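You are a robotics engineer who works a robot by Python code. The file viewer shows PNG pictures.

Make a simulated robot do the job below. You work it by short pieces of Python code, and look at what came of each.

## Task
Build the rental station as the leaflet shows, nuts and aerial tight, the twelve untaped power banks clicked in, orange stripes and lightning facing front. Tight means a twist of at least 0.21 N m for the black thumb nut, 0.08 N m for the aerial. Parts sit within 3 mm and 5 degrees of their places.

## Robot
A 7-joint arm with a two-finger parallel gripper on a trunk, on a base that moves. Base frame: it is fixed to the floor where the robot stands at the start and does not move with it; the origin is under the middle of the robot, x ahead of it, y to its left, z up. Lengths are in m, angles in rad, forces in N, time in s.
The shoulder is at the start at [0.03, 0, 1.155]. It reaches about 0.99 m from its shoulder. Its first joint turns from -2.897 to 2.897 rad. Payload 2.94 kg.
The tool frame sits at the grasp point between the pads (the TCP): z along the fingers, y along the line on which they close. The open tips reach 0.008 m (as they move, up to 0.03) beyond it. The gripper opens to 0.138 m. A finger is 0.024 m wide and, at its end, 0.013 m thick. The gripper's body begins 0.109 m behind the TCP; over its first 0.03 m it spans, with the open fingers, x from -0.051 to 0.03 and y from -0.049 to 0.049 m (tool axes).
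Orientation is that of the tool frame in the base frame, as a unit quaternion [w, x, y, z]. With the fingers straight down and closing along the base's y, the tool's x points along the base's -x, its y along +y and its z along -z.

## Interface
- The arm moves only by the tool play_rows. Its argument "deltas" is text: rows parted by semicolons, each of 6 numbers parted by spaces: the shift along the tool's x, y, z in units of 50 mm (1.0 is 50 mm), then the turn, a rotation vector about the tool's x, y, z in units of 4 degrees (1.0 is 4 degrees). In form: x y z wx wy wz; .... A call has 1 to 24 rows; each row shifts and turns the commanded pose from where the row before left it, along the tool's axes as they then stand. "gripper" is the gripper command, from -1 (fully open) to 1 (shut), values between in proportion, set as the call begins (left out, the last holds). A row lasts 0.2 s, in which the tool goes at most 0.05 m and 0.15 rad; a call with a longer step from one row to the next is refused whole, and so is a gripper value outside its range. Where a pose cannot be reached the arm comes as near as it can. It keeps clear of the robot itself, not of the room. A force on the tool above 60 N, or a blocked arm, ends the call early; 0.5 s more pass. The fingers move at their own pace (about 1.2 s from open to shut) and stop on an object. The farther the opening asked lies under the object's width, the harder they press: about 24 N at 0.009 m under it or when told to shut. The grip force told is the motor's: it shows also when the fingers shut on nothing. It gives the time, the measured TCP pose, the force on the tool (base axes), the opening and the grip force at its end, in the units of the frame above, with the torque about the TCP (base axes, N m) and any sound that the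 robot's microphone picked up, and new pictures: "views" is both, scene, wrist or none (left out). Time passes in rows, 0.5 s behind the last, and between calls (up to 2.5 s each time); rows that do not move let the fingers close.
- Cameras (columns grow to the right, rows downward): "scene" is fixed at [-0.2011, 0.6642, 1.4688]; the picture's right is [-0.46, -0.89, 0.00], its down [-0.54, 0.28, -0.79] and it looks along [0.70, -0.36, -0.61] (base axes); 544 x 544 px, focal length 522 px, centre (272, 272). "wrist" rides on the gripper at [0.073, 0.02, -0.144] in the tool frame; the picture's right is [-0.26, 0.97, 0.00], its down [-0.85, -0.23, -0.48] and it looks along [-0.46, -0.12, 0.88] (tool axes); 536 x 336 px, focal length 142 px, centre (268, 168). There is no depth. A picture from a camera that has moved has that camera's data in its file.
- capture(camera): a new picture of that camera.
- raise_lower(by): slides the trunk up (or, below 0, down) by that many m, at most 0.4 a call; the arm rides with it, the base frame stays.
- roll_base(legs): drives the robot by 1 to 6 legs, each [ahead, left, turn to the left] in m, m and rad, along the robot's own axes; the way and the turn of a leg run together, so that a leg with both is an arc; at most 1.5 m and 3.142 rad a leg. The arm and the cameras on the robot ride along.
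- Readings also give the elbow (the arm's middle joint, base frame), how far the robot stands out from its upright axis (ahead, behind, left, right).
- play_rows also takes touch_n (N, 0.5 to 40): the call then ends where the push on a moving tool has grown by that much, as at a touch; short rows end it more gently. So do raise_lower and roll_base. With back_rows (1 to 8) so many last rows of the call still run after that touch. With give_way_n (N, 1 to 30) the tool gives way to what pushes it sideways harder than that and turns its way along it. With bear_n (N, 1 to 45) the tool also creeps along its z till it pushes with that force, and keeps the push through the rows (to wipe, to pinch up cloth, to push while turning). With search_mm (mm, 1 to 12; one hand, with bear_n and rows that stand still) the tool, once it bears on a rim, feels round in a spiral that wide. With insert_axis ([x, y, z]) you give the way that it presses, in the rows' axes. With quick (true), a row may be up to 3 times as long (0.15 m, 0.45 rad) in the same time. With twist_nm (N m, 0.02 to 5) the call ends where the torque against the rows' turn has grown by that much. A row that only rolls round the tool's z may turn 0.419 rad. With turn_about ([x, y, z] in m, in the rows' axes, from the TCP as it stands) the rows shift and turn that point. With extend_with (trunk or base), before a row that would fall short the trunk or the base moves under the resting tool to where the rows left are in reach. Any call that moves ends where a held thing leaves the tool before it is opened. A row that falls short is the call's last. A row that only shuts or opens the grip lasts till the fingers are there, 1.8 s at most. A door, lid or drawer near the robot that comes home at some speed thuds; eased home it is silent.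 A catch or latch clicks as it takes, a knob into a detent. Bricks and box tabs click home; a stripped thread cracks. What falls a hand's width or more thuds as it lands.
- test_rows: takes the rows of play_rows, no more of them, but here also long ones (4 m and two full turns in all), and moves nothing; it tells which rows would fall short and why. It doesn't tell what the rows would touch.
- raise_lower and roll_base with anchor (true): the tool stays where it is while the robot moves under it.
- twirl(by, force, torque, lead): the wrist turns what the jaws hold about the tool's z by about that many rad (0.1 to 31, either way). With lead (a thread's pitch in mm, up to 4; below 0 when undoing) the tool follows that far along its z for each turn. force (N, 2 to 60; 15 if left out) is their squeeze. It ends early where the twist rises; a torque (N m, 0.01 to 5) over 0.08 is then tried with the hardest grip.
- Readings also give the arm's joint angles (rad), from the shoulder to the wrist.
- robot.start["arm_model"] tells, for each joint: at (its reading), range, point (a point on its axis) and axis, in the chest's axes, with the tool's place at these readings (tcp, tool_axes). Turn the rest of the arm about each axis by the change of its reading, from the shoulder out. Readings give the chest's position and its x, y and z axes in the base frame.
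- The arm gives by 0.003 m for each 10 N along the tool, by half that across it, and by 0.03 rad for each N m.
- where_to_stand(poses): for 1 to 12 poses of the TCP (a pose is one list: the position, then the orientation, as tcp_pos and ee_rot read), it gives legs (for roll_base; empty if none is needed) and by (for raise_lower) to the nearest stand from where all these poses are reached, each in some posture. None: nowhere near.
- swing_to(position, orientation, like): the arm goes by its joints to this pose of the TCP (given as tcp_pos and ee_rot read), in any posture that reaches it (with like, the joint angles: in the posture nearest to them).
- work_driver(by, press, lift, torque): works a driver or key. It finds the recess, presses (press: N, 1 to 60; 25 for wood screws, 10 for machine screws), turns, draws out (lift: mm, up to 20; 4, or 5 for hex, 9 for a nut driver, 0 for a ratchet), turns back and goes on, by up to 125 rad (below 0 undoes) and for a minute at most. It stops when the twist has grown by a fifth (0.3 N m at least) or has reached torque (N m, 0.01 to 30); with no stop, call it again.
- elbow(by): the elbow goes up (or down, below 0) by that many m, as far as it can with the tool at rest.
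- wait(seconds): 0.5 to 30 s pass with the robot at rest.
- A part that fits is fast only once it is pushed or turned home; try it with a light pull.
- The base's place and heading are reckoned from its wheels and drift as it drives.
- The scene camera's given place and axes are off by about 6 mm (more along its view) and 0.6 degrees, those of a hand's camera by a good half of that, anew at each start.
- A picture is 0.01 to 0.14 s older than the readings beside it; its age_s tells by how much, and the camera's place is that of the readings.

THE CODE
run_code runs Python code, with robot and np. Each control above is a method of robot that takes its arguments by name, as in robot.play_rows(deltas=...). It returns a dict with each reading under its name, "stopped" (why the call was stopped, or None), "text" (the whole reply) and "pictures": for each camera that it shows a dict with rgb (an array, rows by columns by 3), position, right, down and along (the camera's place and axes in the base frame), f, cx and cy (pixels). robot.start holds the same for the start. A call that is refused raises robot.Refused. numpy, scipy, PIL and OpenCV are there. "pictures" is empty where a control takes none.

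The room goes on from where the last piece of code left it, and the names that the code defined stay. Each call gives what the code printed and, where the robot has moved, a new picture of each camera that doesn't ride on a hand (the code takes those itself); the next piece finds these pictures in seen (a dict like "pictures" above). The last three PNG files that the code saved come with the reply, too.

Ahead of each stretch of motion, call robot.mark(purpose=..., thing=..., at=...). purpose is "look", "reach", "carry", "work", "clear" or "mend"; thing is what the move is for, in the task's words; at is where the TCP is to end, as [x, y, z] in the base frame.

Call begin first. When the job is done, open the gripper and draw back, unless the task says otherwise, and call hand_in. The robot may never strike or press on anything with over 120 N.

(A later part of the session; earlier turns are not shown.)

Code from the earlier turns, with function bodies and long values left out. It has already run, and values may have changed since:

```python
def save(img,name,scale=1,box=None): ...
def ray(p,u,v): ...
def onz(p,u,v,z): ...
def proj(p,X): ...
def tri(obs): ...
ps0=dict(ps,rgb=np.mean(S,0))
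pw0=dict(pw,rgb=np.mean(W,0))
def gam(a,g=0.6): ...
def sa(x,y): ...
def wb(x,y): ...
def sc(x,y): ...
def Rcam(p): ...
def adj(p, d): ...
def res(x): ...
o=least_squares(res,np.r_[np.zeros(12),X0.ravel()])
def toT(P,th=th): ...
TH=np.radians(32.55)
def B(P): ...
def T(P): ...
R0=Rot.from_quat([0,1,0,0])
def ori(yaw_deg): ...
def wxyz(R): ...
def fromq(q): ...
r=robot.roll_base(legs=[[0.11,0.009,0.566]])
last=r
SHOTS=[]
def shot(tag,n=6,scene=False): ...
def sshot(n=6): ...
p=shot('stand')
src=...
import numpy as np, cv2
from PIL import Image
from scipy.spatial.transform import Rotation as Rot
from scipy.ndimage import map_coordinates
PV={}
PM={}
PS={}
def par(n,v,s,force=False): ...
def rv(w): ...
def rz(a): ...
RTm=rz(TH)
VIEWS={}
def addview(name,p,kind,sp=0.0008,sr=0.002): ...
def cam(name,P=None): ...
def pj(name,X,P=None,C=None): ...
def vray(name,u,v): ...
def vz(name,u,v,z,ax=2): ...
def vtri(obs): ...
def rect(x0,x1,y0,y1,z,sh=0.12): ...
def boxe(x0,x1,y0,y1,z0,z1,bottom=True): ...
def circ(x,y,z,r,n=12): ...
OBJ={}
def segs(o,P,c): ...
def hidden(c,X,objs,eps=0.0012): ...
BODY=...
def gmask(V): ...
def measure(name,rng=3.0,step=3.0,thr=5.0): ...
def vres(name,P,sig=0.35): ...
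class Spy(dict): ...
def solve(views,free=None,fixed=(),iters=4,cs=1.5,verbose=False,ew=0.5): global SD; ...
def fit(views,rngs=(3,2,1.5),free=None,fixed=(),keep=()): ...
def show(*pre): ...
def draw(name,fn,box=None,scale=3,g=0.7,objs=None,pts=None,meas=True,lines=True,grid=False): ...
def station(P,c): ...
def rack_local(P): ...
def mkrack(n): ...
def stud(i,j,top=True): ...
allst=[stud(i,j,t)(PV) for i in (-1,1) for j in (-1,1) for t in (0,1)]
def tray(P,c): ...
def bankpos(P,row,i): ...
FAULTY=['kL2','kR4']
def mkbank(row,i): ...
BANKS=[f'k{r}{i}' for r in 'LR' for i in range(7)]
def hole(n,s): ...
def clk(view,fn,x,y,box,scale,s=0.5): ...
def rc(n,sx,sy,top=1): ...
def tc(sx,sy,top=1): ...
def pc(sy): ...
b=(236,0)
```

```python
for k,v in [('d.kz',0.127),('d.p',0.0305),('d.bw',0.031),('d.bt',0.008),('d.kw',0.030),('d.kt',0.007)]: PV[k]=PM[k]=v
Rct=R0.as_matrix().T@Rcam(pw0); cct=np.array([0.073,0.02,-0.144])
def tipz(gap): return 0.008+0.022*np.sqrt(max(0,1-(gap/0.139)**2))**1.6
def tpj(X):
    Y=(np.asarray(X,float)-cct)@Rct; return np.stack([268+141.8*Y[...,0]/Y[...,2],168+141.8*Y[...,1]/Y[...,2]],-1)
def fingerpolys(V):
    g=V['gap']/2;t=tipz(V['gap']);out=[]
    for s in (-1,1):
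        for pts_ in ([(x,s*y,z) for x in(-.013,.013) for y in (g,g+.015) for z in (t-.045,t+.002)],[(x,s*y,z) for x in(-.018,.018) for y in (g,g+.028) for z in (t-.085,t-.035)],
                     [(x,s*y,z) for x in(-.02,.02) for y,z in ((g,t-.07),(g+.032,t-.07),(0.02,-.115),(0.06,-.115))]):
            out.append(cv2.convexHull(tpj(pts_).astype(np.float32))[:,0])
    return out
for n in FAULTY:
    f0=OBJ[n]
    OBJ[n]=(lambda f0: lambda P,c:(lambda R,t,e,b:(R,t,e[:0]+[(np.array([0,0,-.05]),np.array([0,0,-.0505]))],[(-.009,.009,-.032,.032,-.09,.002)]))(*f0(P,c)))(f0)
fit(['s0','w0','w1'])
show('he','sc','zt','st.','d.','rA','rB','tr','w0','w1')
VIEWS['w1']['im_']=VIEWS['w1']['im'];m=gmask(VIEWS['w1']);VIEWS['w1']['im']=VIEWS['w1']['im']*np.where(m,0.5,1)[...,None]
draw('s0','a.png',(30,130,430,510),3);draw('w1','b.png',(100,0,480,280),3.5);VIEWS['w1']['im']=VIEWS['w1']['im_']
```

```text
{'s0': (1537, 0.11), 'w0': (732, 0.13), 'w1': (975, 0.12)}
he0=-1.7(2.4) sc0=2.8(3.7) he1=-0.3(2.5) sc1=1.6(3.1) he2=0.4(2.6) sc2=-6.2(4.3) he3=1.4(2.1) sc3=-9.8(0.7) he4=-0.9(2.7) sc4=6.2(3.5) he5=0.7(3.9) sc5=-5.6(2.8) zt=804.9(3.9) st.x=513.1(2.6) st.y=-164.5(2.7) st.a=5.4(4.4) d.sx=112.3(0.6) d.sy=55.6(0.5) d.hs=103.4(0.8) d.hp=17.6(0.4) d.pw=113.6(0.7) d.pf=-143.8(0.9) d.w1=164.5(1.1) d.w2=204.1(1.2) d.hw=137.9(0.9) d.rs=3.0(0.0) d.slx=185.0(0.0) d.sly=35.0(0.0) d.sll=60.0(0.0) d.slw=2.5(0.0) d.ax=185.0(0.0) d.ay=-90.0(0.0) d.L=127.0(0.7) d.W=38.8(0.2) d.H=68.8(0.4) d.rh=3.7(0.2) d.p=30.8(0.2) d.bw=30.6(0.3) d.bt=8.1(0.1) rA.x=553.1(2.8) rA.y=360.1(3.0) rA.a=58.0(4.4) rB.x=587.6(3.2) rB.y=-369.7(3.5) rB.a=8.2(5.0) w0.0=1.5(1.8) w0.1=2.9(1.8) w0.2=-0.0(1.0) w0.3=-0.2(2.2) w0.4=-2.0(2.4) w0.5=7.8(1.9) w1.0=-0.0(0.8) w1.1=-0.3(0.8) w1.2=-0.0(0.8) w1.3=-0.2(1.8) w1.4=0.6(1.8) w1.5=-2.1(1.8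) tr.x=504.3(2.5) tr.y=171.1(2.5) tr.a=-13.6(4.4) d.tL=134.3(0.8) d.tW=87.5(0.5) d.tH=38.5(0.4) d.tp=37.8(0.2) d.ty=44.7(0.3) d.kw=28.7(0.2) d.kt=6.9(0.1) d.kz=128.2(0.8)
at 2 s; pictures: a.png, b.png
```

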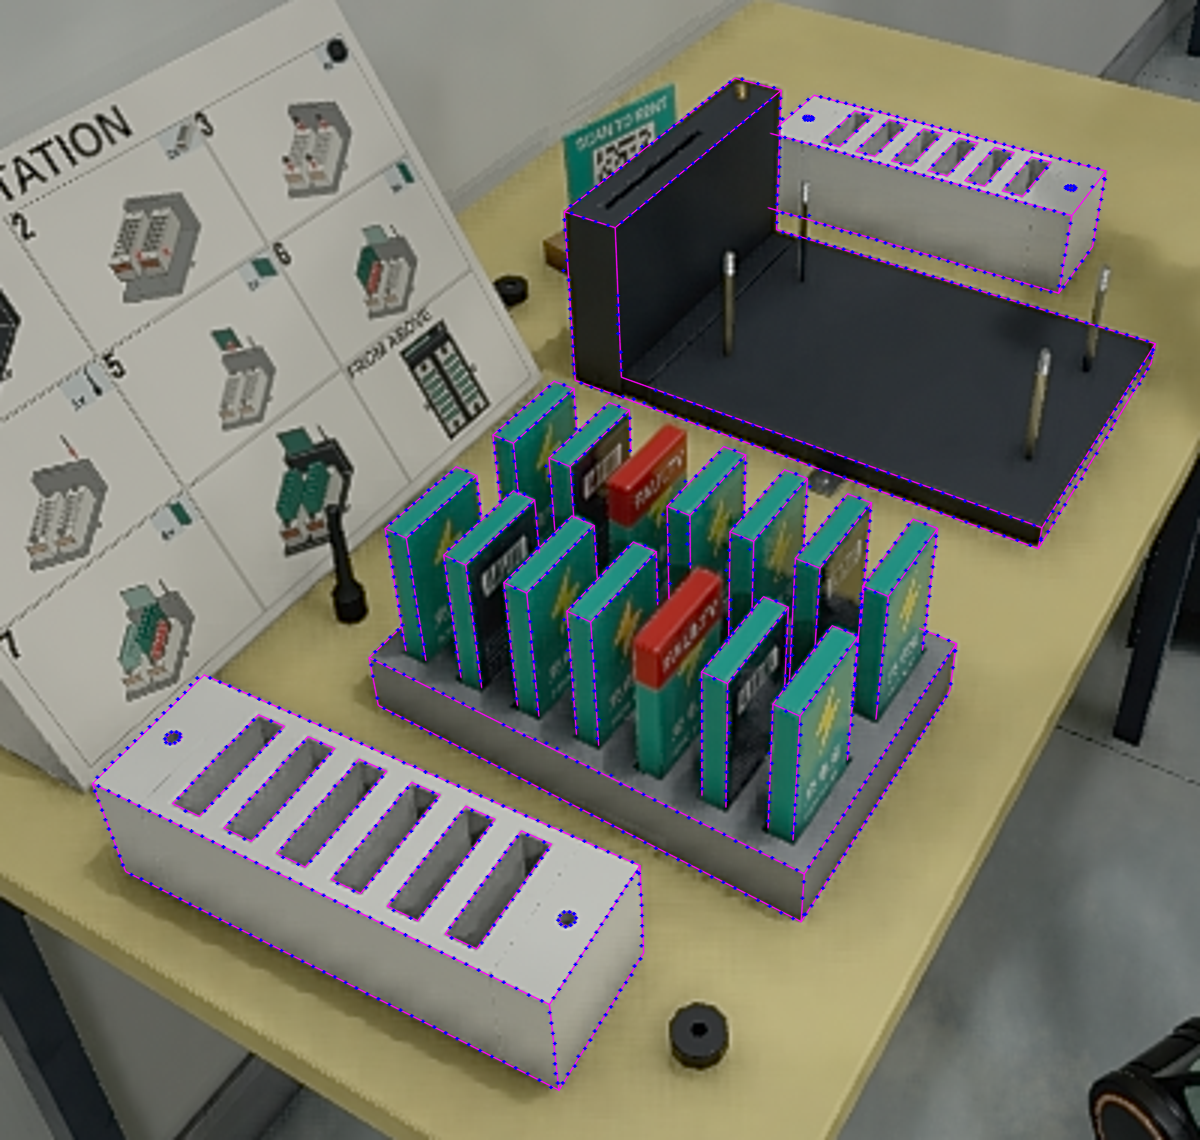

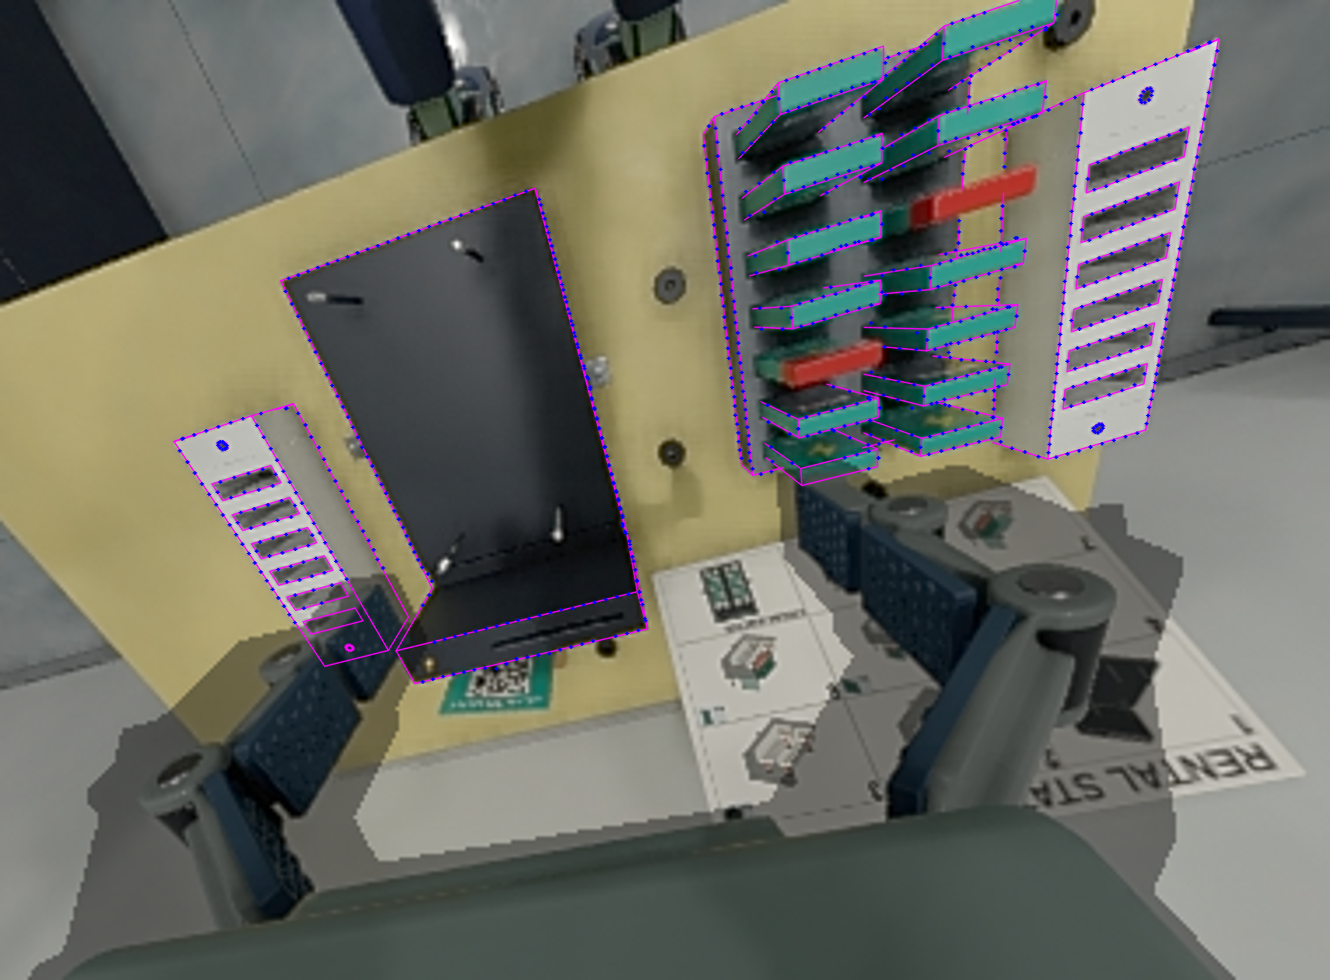

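```python
src2='''
R0m=R0.as_matrix()
def Rof(s): return rv([s[4],s[5],0])@rz(s[3])@R0m
def meas_state(r,near=None):
    R=RTm.T@fromq(r['ee_rot']).as_matrix()@R0m.T
    z=R[:,2];ax=np.cross([0,0,1],z);t=ax
    Rz=rv(t).T@R;yaw=np.arctan2(Rz[1,0],Rz[0,0])
    if near is not None: yaw+=2*np.pi*np.round((near-yaw)/(2*np.pi))
    return np.r_[RTm.T@np.array(r['tcp_pos']),yaw,t[0],t[1]]
def st(x,y,z,yaw=None,tx=None,ty=None):
    return np.array([x,y,z,CS[3] if yaw is None else yaw,CS[4] if tx is None else tx,CS[5] if ty is None else ty],float)
def plan(wps,v=0.045,w=0.14,blend=0.04,start=None,ease=True):
    Pn=[np.array(CS if start is None else start)]+[np.array(p,float) for p in wps];pts_=[Pn[0]]
    for i in range(1,len(Pn)-1):
        a,b,c=Pn[i-1:i+2];f1=min(0.5,blend/max(1e-6,np.linalg.norm((b-a)[:3])));f2=min(0.5,blend/max(1e-6,np.linalg.norm((c-b)[:3])))
        p=b+(a-b)*f1;q=b+(c-b)*f2
        for t in np.linspace(0,1,9): pts_.append((1-t)**2*p+2*t*(1-t)*b+t*t*q)
    pts_.append(Pn[-1]);pts_=np.array(pts_);d=np.diff(pts_,axis=0)
    cost=np.maximum(np.linalg.norm(d[:,:3],axis=1)/v,np.linalg.norm(d[:,3:],axis=1)/w)+1e-9;s=np.r_[0,np.cumsum(cost)]
    if ease and s[-1]>2:
        n=int(np.ceil(s[-1]+1.0));wt=np.ones(n);wt[0]=0.6;wt[-1]=0.4
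    else: n=max(1,int(np.ceil(s[-1]-1e-6)));wt=np.ones(n)
    ss=np.cumsum(wt)/wt.sum()*s[-1]
    return [np.array([np.interp(x,s,pts_[:,k]) for k in range(6)]) for x in ss]
def torows(states,start=None):
    a=np.array(CS if start is None else start);rows=[]
    for b in states:
        Ra=Rof(a);d=Ra.T@(b[:3]-a[:3])/0.05;w=Rot.from_matrix(Ra.T@Rof(b)).as_rotvec()/np.radians(4)
        rows.append(' '.join(f'{x:.5f}' for x in np.r_[d,w]));a=b
    return '; '.join(rows)
def gcmd(gap): return float(np.clip(1-2*gap/0.138,-1,1))
def brief(r):
    m=meas_state(r,CS[3]);e=(m-CS)*1000
    ex=[l for l in r['text'].split('\\n') if l.split(':')[0] not in ('time_s','tcp_pos','ee_rot','wrist_force','wrist_torque','finger_gap','gripper_force','joint angles','elbow','trunk travel left (down, up)','robot x, y, heading','stands out','chest position','chest axes')]
    print(f"t={r['time_s']} pose={m.round(4)} err={e.round(1)} F={(RTm.T@np.array(r['wrist_force'])).round(1)} Tq={(RTm.T@np.array(r['wrist_torque'])).round(2)} gap={r['finger_gap']} gf={r['gripper_force']} j={r['joint angles']} tr={r['trunk travel left (down, up)'][1]} stop={r['stopped']} {ex}")
def play(states,gap=None,quiet=False,**kw):
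    global CS,last
    for i in range(0,len(states),24):
        ch=states[i:i+24];k=dict(kw)
        if gap is not None and i==0: k['gripper']=gcmd(gap)
        r=robot.play_rows(deltas=torows(ch),**k);last=r;CS=np.array(ch[-1])
        if not quiet or r['stopped']: brief(r)
        if r['stopped'] or 'bear_n' in kw or 'give_way_n' in kw:
            CS=meas_state(r,CS[3])
            if r['stopped']: break
    return r
def go(wps,gap=None,v=0.045,w=0.14,blend=0.04,hold=0,ease=True,**kw):
    s=plan(wps,v,w,blend,ease=ease);return play(s+[s[-1]]*hold,gap,**kw)
def test(wps,**kw):
    s=plan(wps,**kw)
    if len(s)>24: s=[s[int(round(i))] for i in np.linspace(0,len(s)-1,24)]
    print(len(s),robot.test_rows(deltas=torows(s))['text'])
def mark(purpose,thing,p): robot.mark(purpose=purpose,thing=thing,at=[float(x) for x in RTm@np.array(p[:3])])
def look(name,objs,occ=(),n=5):
    p=shot(name,n);V=addview(name,p,'w');V['objs']=list(objs);V['occ']=list(occ);V['cs']=CS.copy();V['ms']=meas_state(last,CS[3]);return V
'''
open('mlib.py','w').write(src2); exec(src2)
CS=meas_state(last);print(CS)
CS[4:]=0
wp=[st(0.55,0.32,1.03,0.05),st(0.553,0.360,0.975,0.058),st(0.553,0.360,0.925,0.058)]
test(wp)
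mark('reach','rack',[0.553,0.360,0.862])
r=go(wp,gap=0.108)
look('w2',['station','rA','rB','tray']+BANKS)
draw('w2','a.png',None,3)
```

```text
[ 0.5415 -0.0557  1.1713 -0.0024  0.      0.    ]
13 every row is in reach
t=5.1 pose=[ 0.5535  0.3581  0.9255  0.0558 -0.0005 -0.0019] err=[ 0.5 -1.9  0.5 -2.2 -0.5 -1.9] F=[ 0.3 -0.4 -0.4] Tq=[-0.01  0.02 -0.02] gap=0.108 gf=0.0 j=[-0.873, 0.761, -0.187, 1.511, 0.166, 0.883, 0.574] tr=0.079 stop=None ["joints allow a turn about the tool's z of: [2.967, -4.363]"]
at 5 s; pictures: scene, a.png
```

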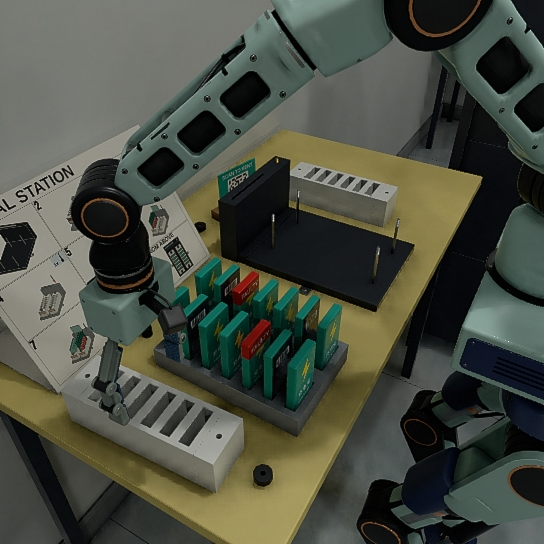

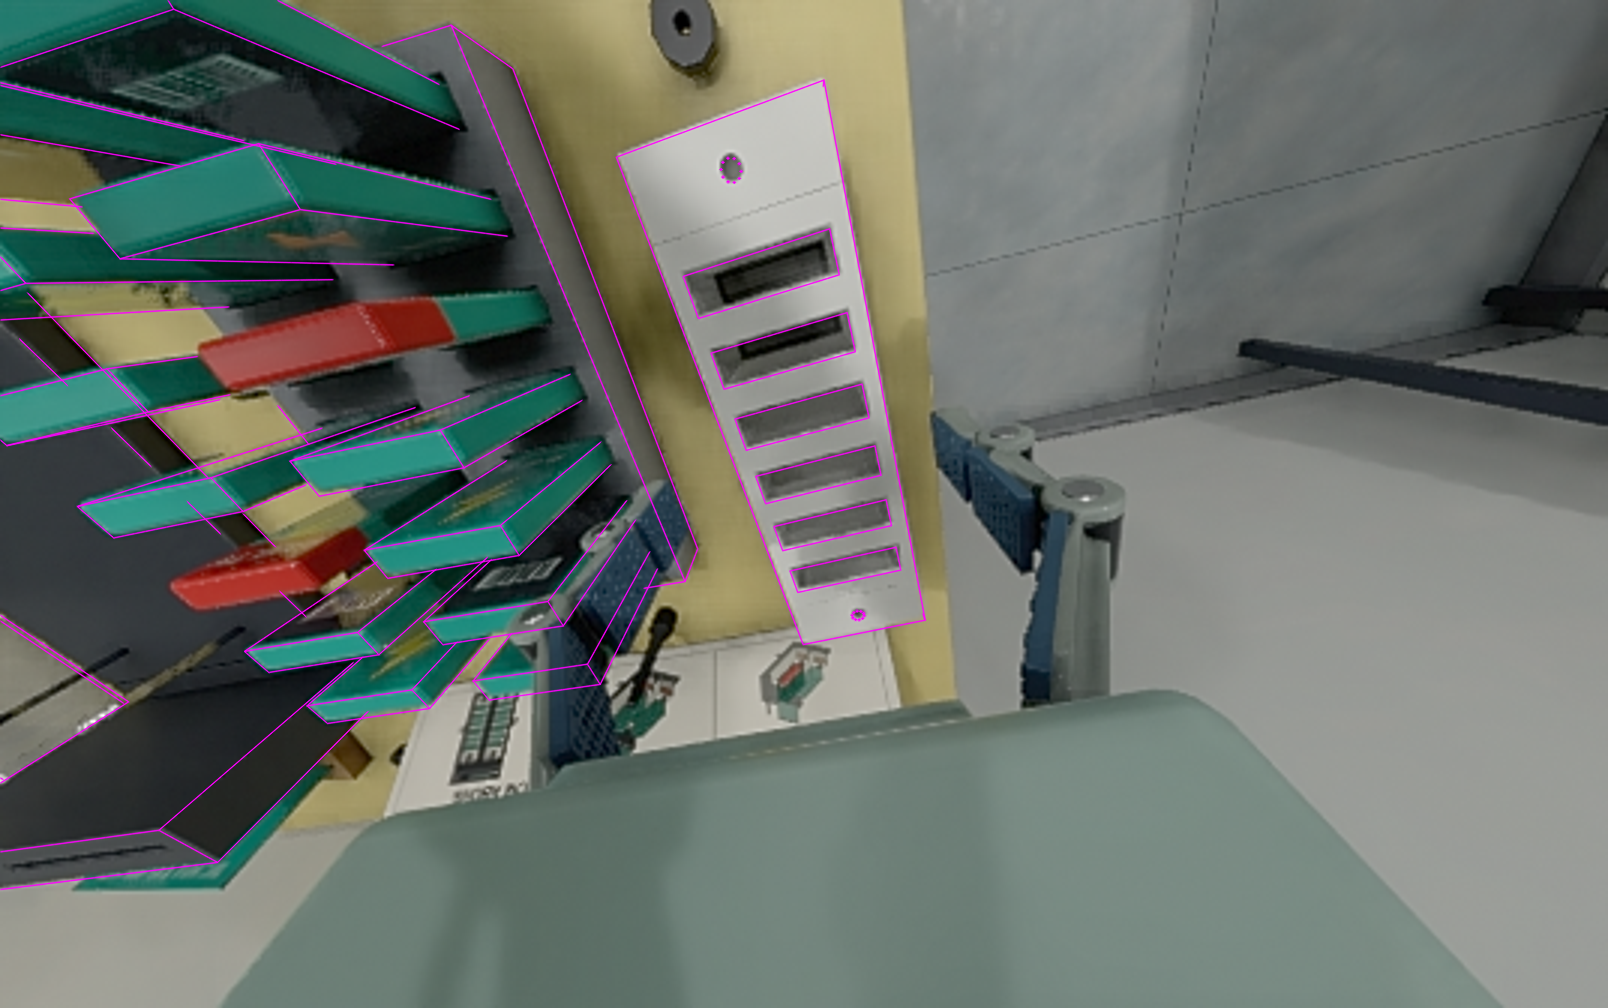

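```python
fit(['s0','w0','w1','w2'],rngs=(2,1.5))
show('he','sc','zt','st.','d.','rA','rB','tr','w1','w2')
for p in [dict(pw0,tcp=np.array(robot.start['tcp_pos']),q=robot.start['ee_rot'])]+SHOTS:
    Rt=fromq(p['q']).as_matrix();print(Rt.T@(p['position']-p['tcp']),Rot.from_matrix(Rt.T@Rcam(p)@Rct.T).as_rotvec())
AM=robot.start['arm_model']
def fk(j):
    R=np.eye(3);t=np.zeros(3)
    for a,a0,p,ax in zip(j,AM['at'],AM['point'],AM['axis']):
        ax=np.array(ax)/np.linalg.norm(ax);Rj=rv(ax*(a-a0));p=np.array(p);t=t+R@(p-Rj@p);R=R@Rj
    return R@np.array(AM['tcp'])+t,R@np.array(AM['tool_axes']).T
Cx=np.array(last['chest axes']).T;p_,R_=fk(last['joint angles']);print(T(Cx@p_+last['chest position']),last['chest position'],last['chest axes'],last['robot x, y, heading'])
```

```text
{'s0': (1536, 0.11), 'w0': (733, 0.13), 'w1': (974, 0.13), 'w2': (1268, 0.15)}
he0=-1.6(2.3) sc0=3.5(2.6) he1=-0.0(2.4) sc1=2.0(2.6) he2=0.5(2.6) sc2=-6.9(2.8) he3=0.0(1.5) sc3=-9.9(0.7) he4=-0.1(1.8) sc4=5.0(2.1) he5=0.3(2.5) sc5=-6.9(1.7) zt=804.0(2.9) st.x=513.7(2.5) st.y=-164.7(2.5) st.a=6.9(2.7) d.sx=112.4(0.3) d.sy=55.6(0.4) d.hs=103.5(0.6) d.hp=17.6(0.3) d.pw=113.8(0.3) d.pf=-143.9(0.5) d.w1=164.8(0.6) d.w2=204.4(0.6) d.hw=138.1(0.4) d.rs=3.0(0.0) d.slx=185.0(0.0) d.sly=35.0(0.0) d.sll=60.0(0.0) d.slw=2.5(0.0) d.ax=185.0(0.0) d.ay=-90.0(0.0) d.L=127.1(0.3) d.W=38.9(0.1) d.H=69.0(0.3) d.rh=3.8(0.1) d.p=30.9(0.1) d.bw=30.6(0.2) d.bt=8.2(0.1) rA.x=552.8(2.4) rA.y=360.6(2.4) rA.a=59.8(2.7) rB.x=588.7(2.8) rB.y=-369.9(2.8) rB.a=10.3(3.6) w1.0=-0.1(0.7) w1.1=-0.4(0.7) w1.2=-0.3(0.6) w1.3=-0.3(1.4) w1.4=1.4(1.5) w1.5=-1.1(1.3) tr.x=504.3(2.3) tr.y=171.3(2.3) tr.a=-12.1(2.7) d.tL=134.4(0.3) d.tW=87.6(0.2) d.tH=38.8(0.3) d.tp=37.8(0.1) d.ty=44.9(0.2) d.kw=28.8(0.1) d.kt=7.0(0.0) d.kz=128.5(0.4) w2.0=0.1(0.7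) w2.1=0.1(0.7) w2.2=0.2(0.6) w2.3=0.2(1.4) w2.4=-1.3(1.5) w2.5=-1.1(1.3)
[ 0.0724  0.0195 -0.1444] [0. 0. 0.]
[ 0.0733  0.0217 -0.1454] [ 0.0002 -0.0009  0.0008]
[ 0.0726  0.02   -0.1446] [-0.0013  0.0012  0.0012]
[0.5541 0.3582 0.9242] [0.1054, 0.0399, 1.1543] [[0.8438, 0.5366, 0.0], [-0.5366, 0.8438, -0.0001], [0.0, 0.0001, 1.0]] [0.1076, 0.0417, 0.573]
at 5 s; pictures: none, as the robot has not moved
```

```python
CCT=np.array([0.0727,0.0202,-0.1447])
def cam_state(V,fitted=False):
    R=V['R'];c=V['c']
    if fitted:
        n=[k for k in VIEWS if VIEWS[k] is V][0];d=np.array([PV[f'{n}.{i}'] for i in range(6)]);R=rv(d[3:])@R;c=c+d[:3]
    Rt=R@Rct.T;p=c-Rt@CCT
    return meas_state(dict(tcp_pos=RTm@p,ee_rot=wxyz(Rot.from_matrix(RTm@Rt))),V['cs'][3] if 'cs' in V else 0)
print(cam_state(VIEWS['w2']),cam_state(VIEWS['w1']))
CS=(cam_state(VIEWS['w2'])+meas_state(last))/2; CS[4:]*=0.5
r=go([st(PV['rA.x'],PV['rA.y'],0.858,PV['rA.a'],0,0)],v=0.03)
r=play([CS],gap=0.0)
look('w3',['rA','tray']+BANKS,occ=['station'])
print(cam_state(VIEWS['w3']))
draw('w3','a.png',None,3)
```

```text
[ 0.5534  0.358   0.9252  0.0546  0.0008 -0.0007] [ 0.541  -0.0543  1.1721 -0.0032 -0.0002 -0.0009]
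t=6.4 pose=[0.5519 0.362  0.8567 0.0665 0.     0.    ] err=[-1.   1.4 -1.3  6.7  0.   0. ] F=[-0.6  0.2  0.6] Tq=[-0.01  0.01  0.02] gap=0.108 gf=0.0 j=[-0.862, 0.885, -0.161, 1.503, 0.178, 0.77, 0.564] tr=0.079 stop=None ["joints allow a turn about the tool's z of: [2.967, -4.363]"]
t=7.6 pose=[ 0.5519  0.3618  0.8569  0.0665 -0.0024 -0.0014] err=[-0.9  1.1 -1.1  6.7 -2.4 -1.4] F=[-0.1 -1.8  2.3] Tq=[0.12 0.34 0.  ] gap=0.0778 gf=23.5 j=[-0.862, 0.883, -0.161, 1.504, 0.178, 0.77, 0.564] tr=0.079 stop=None ['mean force: [0.0, -0.07, 0.33]', "joints allow a turn about the tool's z of: [2.967, -4.363]"]
[ 0.5525  0.363   0.8562  0.0658 -0.001  -0.0001]
at 8 s; pictures: scene, a.png
```

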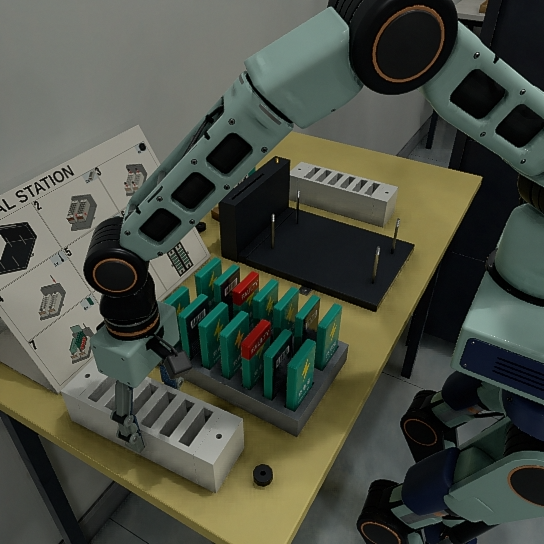

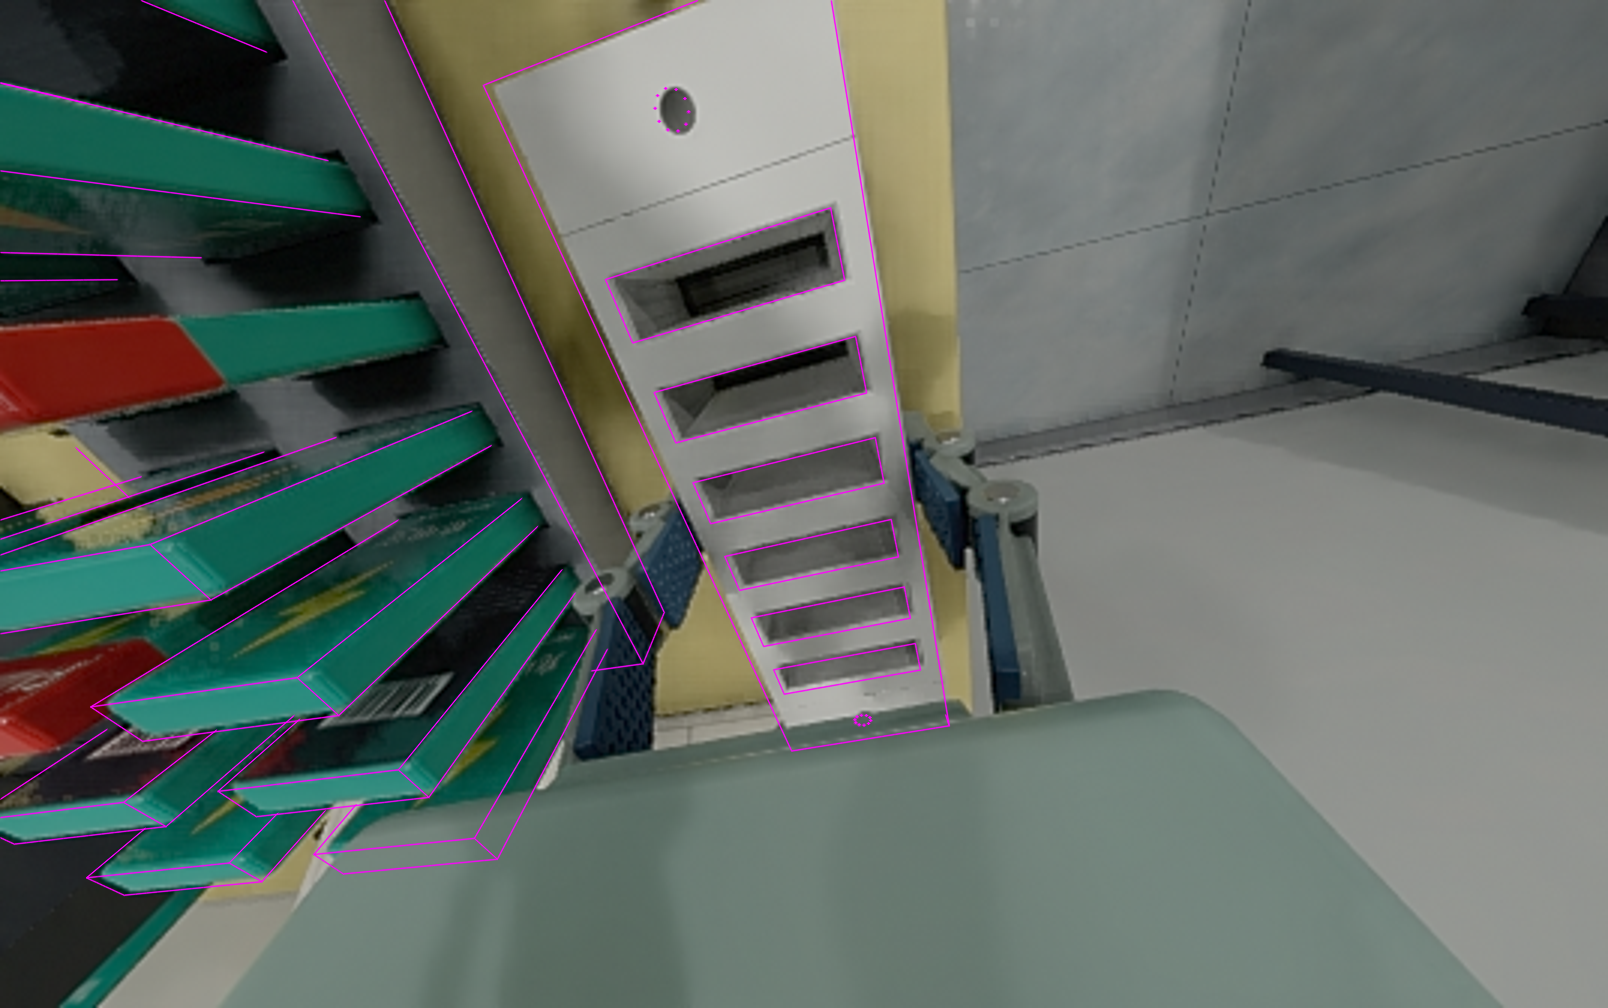

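```python
VIEWS['w3']['objs']=['tray'];VIEWS['w3']['occ']=['station','rA']+BANKS
y0=CS[3]
wp=[st(CS[0],CS[1],1.025),st(0.52,-0.08,1.005,np.radians(-115))]
test(wp+[st(0.5141,-0.2203,0.975,-np.pi+0.007)],blend=0.025)
mark('carry','rack',[0.5141,-0.2203,0.875])
r=go(wp,blend=0.025,w=0.145)
look('w4',['station','rB','tray'],occ=BANKS)
print(cam_state(VIEWS['w4']))
draw('w4','a.png',None,3,lines=False)
```

```text
24 every row is in reach
t=11.9 pose=[ 0.5208 -0.0799  1.0042 -2.0016 -0.0006  0.0019] err=[ 0.8  0.1 -0.8  5.5 -0.6  1.9] F=[ 0.3 -0.4 -5.2] Tq=[-0.01 -0.04 -0.01] gap=0.0778 gf=23.7 j=[-0.602, 0.312, -0.845, 2.133, 0.318, 0.822, 1.562] tr=0.079 stop=None ["joints allow a turn about the tool's z of: [2.094, -4.887]"]
[ 0.5189 -0.0775  1.0034 -2.0025  0.0007  0.0022]
at 12 s; pictures: scene, a.png
```

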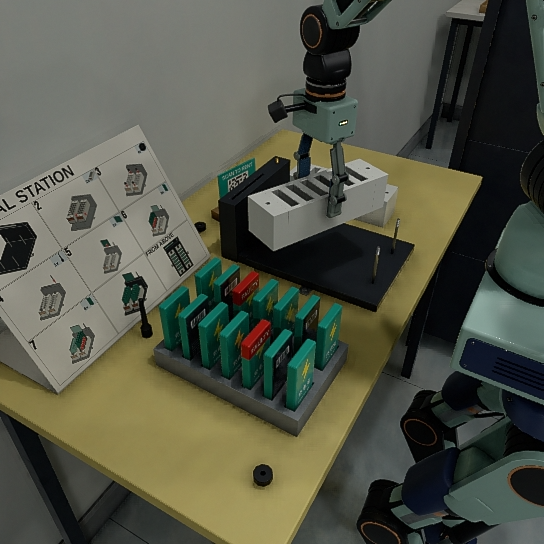

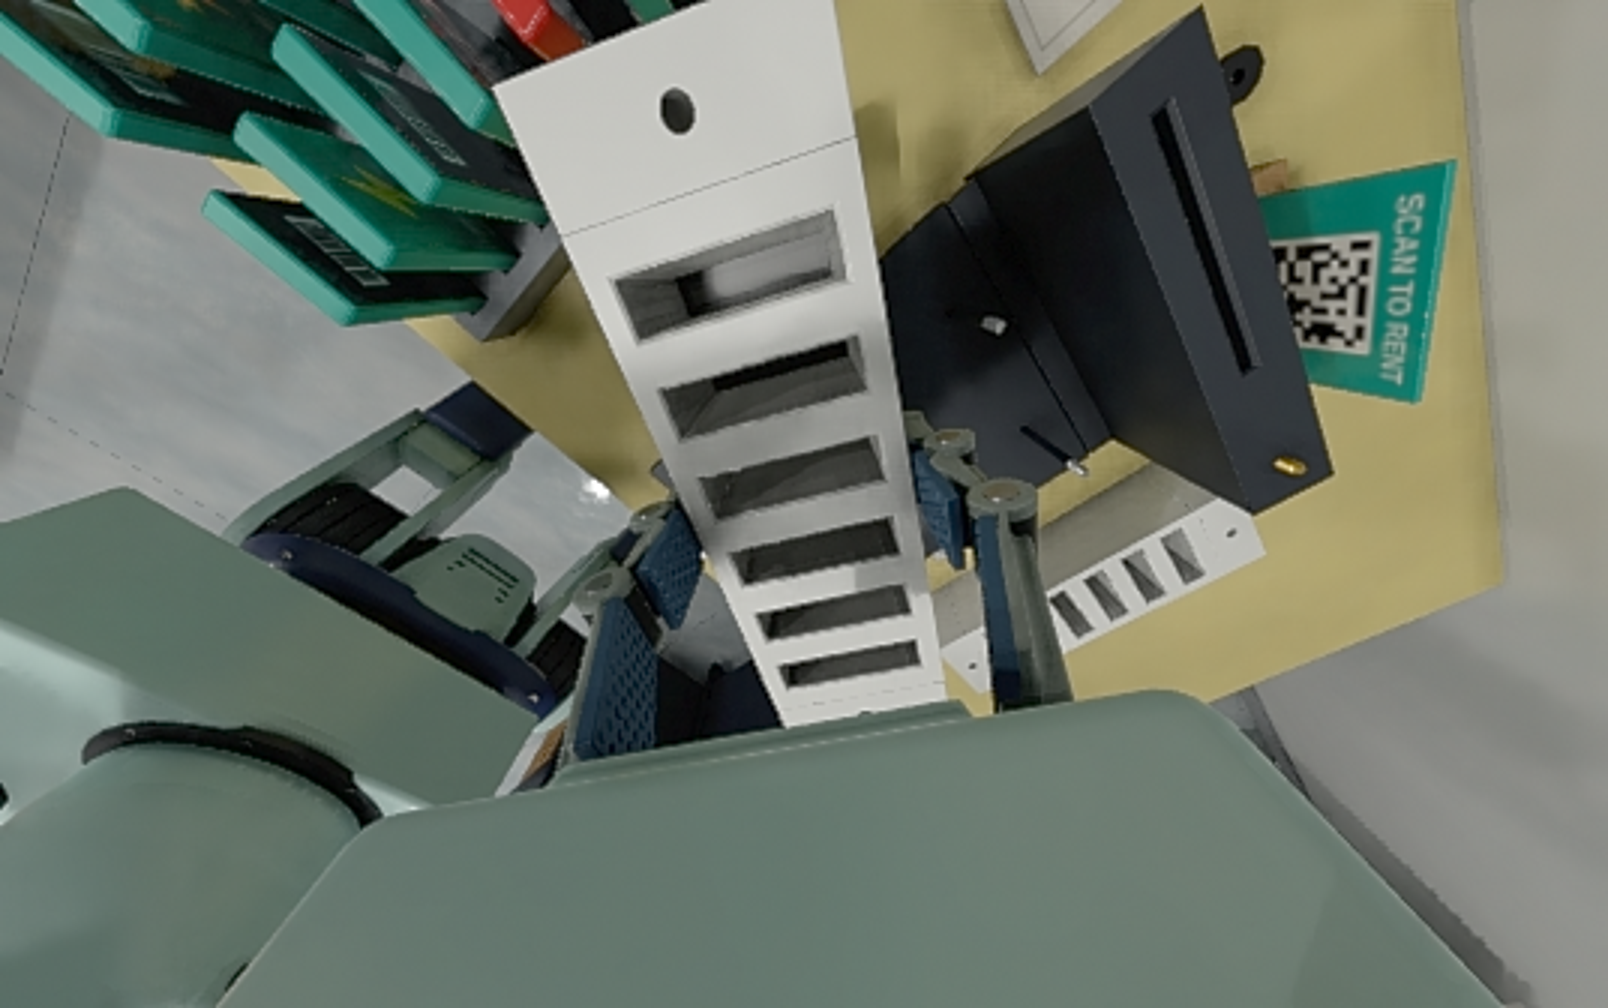

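```python
def mkfree(name,localfn,Ri,ti,sp=0.004,sr=0.02):
    for i in range(6): par(f'{name}.{i}',0,sp if i<3 else sr,True)
    Ri=np.array(Ri);ti=np.array(ti)
    def f(P,c):
        d=[P[f'{name}.{i}'] for i in range(6)];return (rv(d[3:])@Ri,ti+d[:3],*localfn(P))
    OBJ[name]=f
def opose(n): R,t,_,_=OBJ[n](PV,np.zeros(3)); return R,t
def toolpose(view):
    V=VIEWS[view];d=np.array([PV[f'{view}.{i}'] for i in range(6)]);Rt=rv(d[3:])@V['R']@Rct.T;return Rt,V['c']+d[:3]-Rt@CCT
def inhand(n,view):
    R,t=opose(n);Rt,p=toolpose(view);return Rt.T@R,Rt.T@(t-p)
def held(name,localfn,view,ih,**k):
    Rt,p=toolpose(view);mkfree(name,localfn,Rt@ih[0],p+Rt@ih[1],**k)
def ang(R):
    z=R[:,2];t=np.cross([0,0,1],z);Rz=rv(t).T@R;return np.array([np.arctan2(Rz[1,0],Rz[0,0]),t[0],t[1]])
ih=inhand('rA','w3')
held('hA3',rack_local,'w3',ih);held('hA4',rack_local,'w4',ih)
VIEWS['w3']['objs']=['tray','hA3'];VIEWS['w3']['occ']=['station']+BANKS
VIEWS['w4']['objs']=['station','rB','tray','hA4']
addview('s4',sshot(),'s');VIEWS['s4']['objs']=['hA4'];VIEWS['s4']['polys']=[[(325,130),(346,130),(346,220),(325,220)],[(293,130),(315,130),(315,180),(293,180)]]
fit(['w3','w4','s4'],rngs=(4,3,2),free=['hA','w3','w4'])
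for fn,x,y in [(stud(1,1),994,327),(stud(1,-1),1081,469),(stud(1,-1,0),1024,429)]: clk('w4',fn,x,y,(0,0),3,0.7)
ALL=['s0','w0','w1','w2','w3','w4','s4']
fit(ALL,rngs=(2,1.5))
show('he','sc','zt','st.','d.','rA','rB','tr','w1','w2','w3','w4')
for n,v in (('hA3','w3'),('hA4','w4')):
    R,t=inhand(n,v);print(t,ang(R0m@R),opose(n)[1],ang(opose(n)[0]))
draw('w4','a.png',(130,0,460,260),4);draw('s4','b.png',(220,130,420,290),5)
```

```text
{'w3': (366, 0.15), 'w4': (567, 0.17), 's4': (226, 0.18)}
{'s0': (1542, 0.11), 'w0': (733, 0.13), 'w1': (973, 0.13), 'w2': (1280, 0.15), 'w3': (367, 0.12), 'w4': (570, 0.12), 's4': (229, 0.12)}
he0=0.5(0.6) sc0=2.0(1.7) he1=1.5(1.1) sc1=1.6(1.7) he2=0.3(1.8) sc2=-8.9(1.9) he3=-1.8(1.2) sc3=-10.4(0.6) he4=-0.2(1.6) sc4=3.4(2.0) he5=0.1(2.3) sc5=-7.6(1.6) zt=803.9(2.1) st.x=516.2(0.9) st.y=-162.9(0.8) st.a=8.8(2.5) d.sx=112.6(0.2) d.sy=55.6(0.3) d.hs=103.5(0.6) d.hp=17.9(0.3) d.pw=113.9(0.3) d.pf=-144.0(0.4) d.w1=164.9(0.5) d.w2=204.6(0.5) d.hw=138.7(0.4) d.rs=3.0(0.0) d.slx=185.0(0.0) d.sly=35.0(0.0) d.sll=60.0(0.0) d.slw=2.5(0.0) d.ax=185.0(0.0) d.ay=-90.0(0.0) d.L=127.4(0.3) d.W=39.0(0.1) d.H=69.3(0.2) d.rh=3.9(0.1) d.p=30.9(0.1) d.bw=30.6(0.1) d.bt=8.2(0.0) rA.x=554.8(1.0) rA.y=363.0(0.8) rA.a=61.3(2.5) rB.x=591.6(1.2) rB.y=-368.3(1.2) rB.a=11.5(3.3) w1.0=-0.1(0.7) w1.1=-0.3(0.7) w1.2=-0.4(0.6) w1.3=0.3(1.3) w1.4=2.2(1.4) w1.5=-0.1(1.1) tr.x=506.4(0.7) tr.y=173.4(0.6) tr.a=-10.4(2.5) d.tL=134.5(0.3) d.tW=87.7(0.2) d.tH=39.1(0.2) d.tp=37.9(0.1) d.ty=44.9(0.2) d.kw=28.8(0.1) d.kt=7.0(0.0) d.kz=129.0(0.3) w2.0=0.1(0.7) w2.1=0.5(0.6) w2.2=0.0(0.5) w2.3=1.1(1.2) w2.4=-0.3(1.3) w2.5=0.2(1.1) w3.0=-0.1(0.8) w3.1=-0.4(0.6) w3.2=0.3(0.7) w3.3=-1.5(1.7) w3.4=-0.3(1.9) w3.5=-0.5(1.8) w4.0=-0.1(0.8) w4.1=-0.2(0.8) w4.2=0.2(0.5) w4.3=-1.7(1.3) w4.4=1.2(1.4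) w4.5=-2.1(1.2)
[-0.0021  0.0004 -0.0153] [-0.0035 -0.0005 -0.0009] [0.5546 0.3629 0.8719] [ 0.0618 -0.0029 -0.0013]
[-0.0023  0.0002 -0.0154] [-0.0055 -0.0003  0.0007] [ 0.5177 -0.08    1.0192] [-2.0101 -0.0001  0.0034]
at 12 s; pictures: a.png, b.png
```

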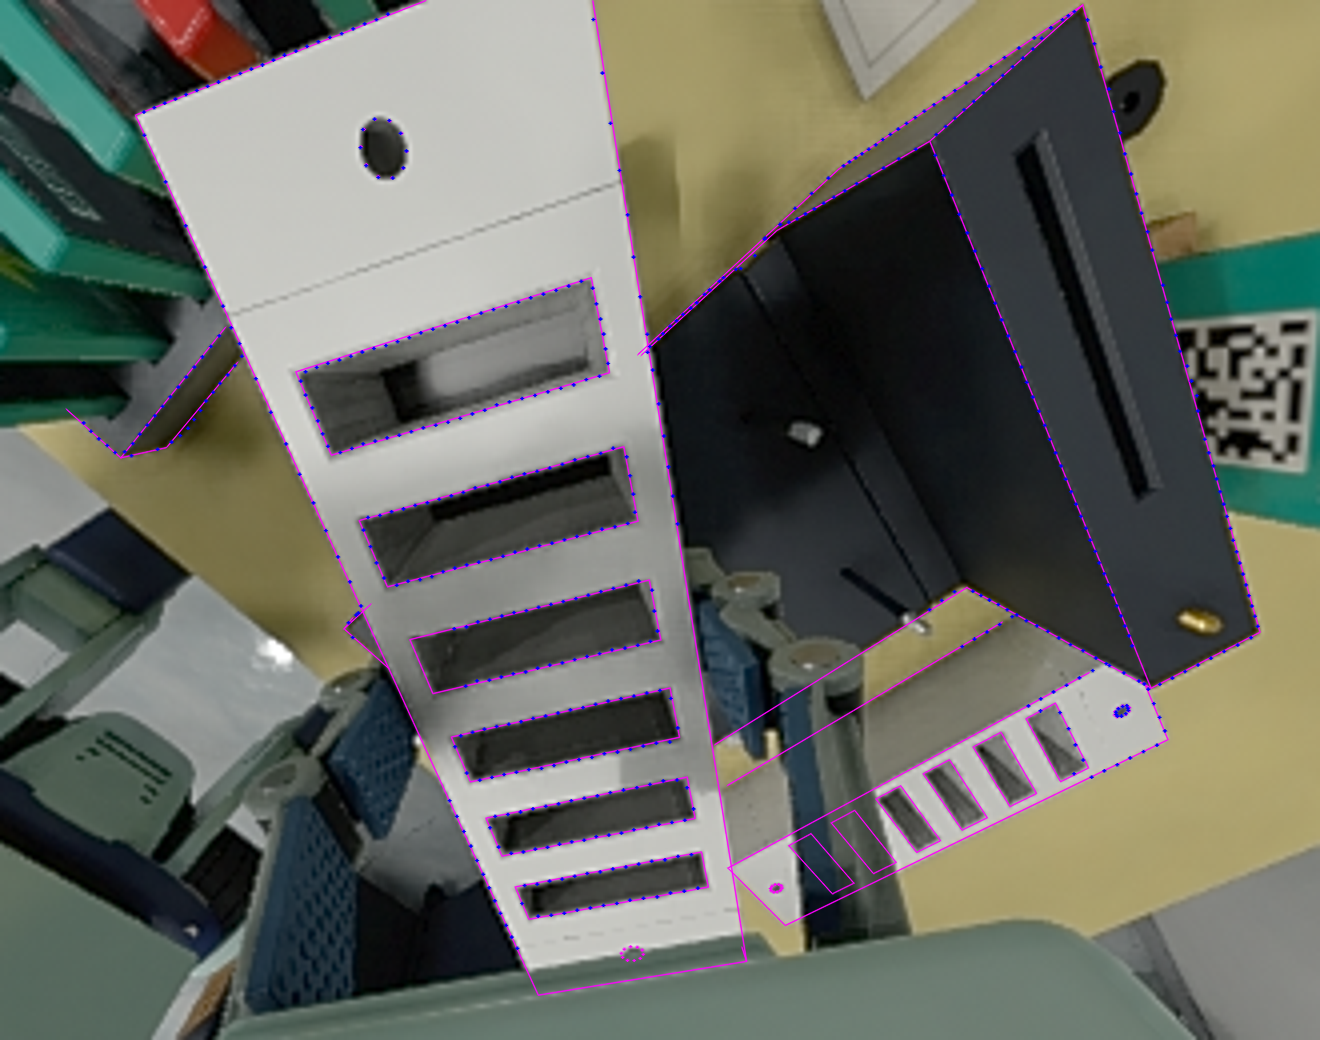

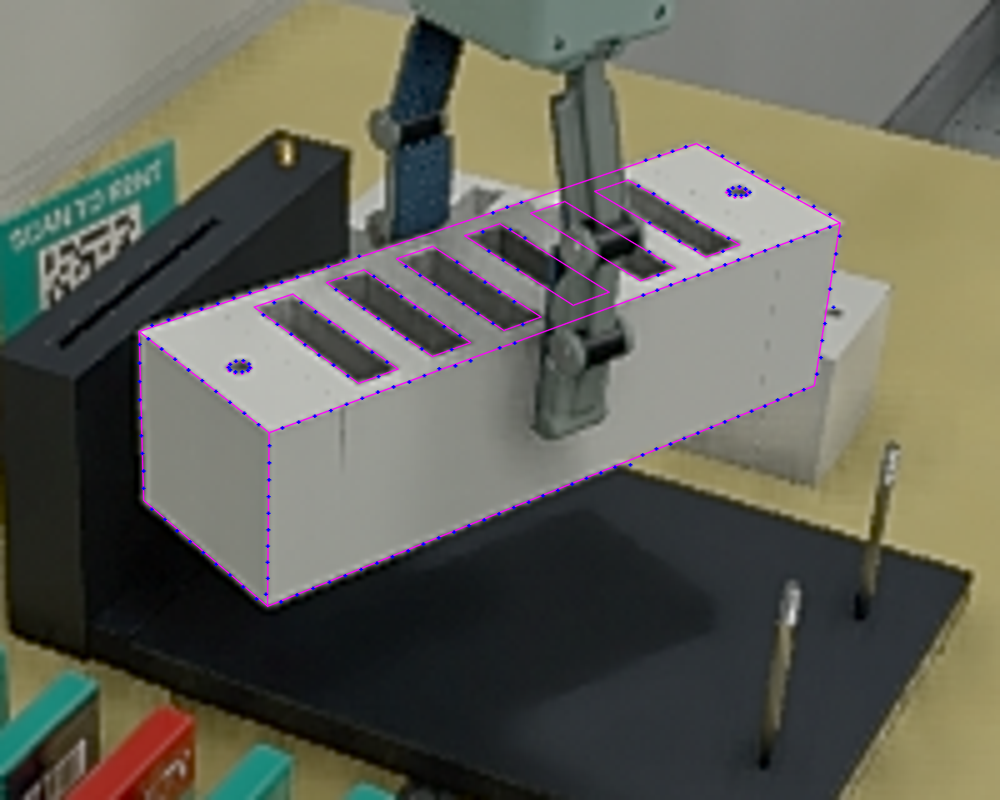

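```python
def tool_for(Ro,to,ih,near):
    Rt=Ro@ih[0].T;p=to-Rt@ih[1];a=ang(Rt@R0m.T);a[0]+=2*np.pi*np.round((near-a[0])/(2*np.pi));return np.r_[p,a]
def stpt(x,y,z): return rz(PV['st.a'])@np.array([x,y,z])+[PV['st.x'],PV['st.y'],PV['zt']]
ihA=inhand('hA4','w4')
tgt=tool_for(rz(PV['st.a']+np.pi),stpt(0,-PV['d.sy'],PV['d.hs']+PV['d.H']+0.008),ihA,-np.pi);print(tgt)
up=tgt.copy();up[2]+=0.02
r=go([up,tgt],blend=0.015)
look('w5',['station','rB','tray','hA5'],occ=BANKS)
held('hA5',rack_local,'w5',ihA)
addview('s5',sshot(),'s');VIEWS['s5']['objs']=['hA5']
fit(['w5','s5'],rngs=(3,2),free=['hA5','w5'])
print(cam_state(VIEWS['w5']));show('w5','hA5')
draw('w5','a.png',None,3,lines=False);draw('s5','b.png',(220,130,440,310),5)
```

```text
[ 0.519  -0.2183  0.9693 -3.1273 -0.0003  0.0007]
t=14.3 pose=[ 0.5196 -0.2177  0.9696 -3.1193 -0.0011 -0.0039] err=[ 0.6  0.6  0.3  8.  -0.7 -4.6] F=[-0.6 -0.1 -6.1] Tq=[-0.   -0.02 -0.02] gap=0.0778 gf=23.4 j=[-0.319, 0.586, -0.983, 2.025, 0.642, 0.874, 2.093] tr=0.079 stop=None ["joints allow a turn about the tool's z of: [1.222, -6.283]"]
{'w5': (789, 0.14), 's5': (232, 0.14)}
[ 0.5195 -0.2154  0.9675 -3.1202 -0.0014 -0.002 ]
w5.0=-2.2(0.2) w5.1=0.6(0.2) w5.2=1.0(0.1) w5.3=-0.2(0.6) w5.4=2.6(0.8) w5.5=-0.6(0.3) hA5.0=-2.8(0.1) hA5.1=0.3(0.2) hA5.2=1.4(0.1) hA5.3=0.6(3.5) hA5.4=0.7(1.2) hA5.5=0.6(1.2)
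at 14 s; pictures: scene, a.png, b.png
```

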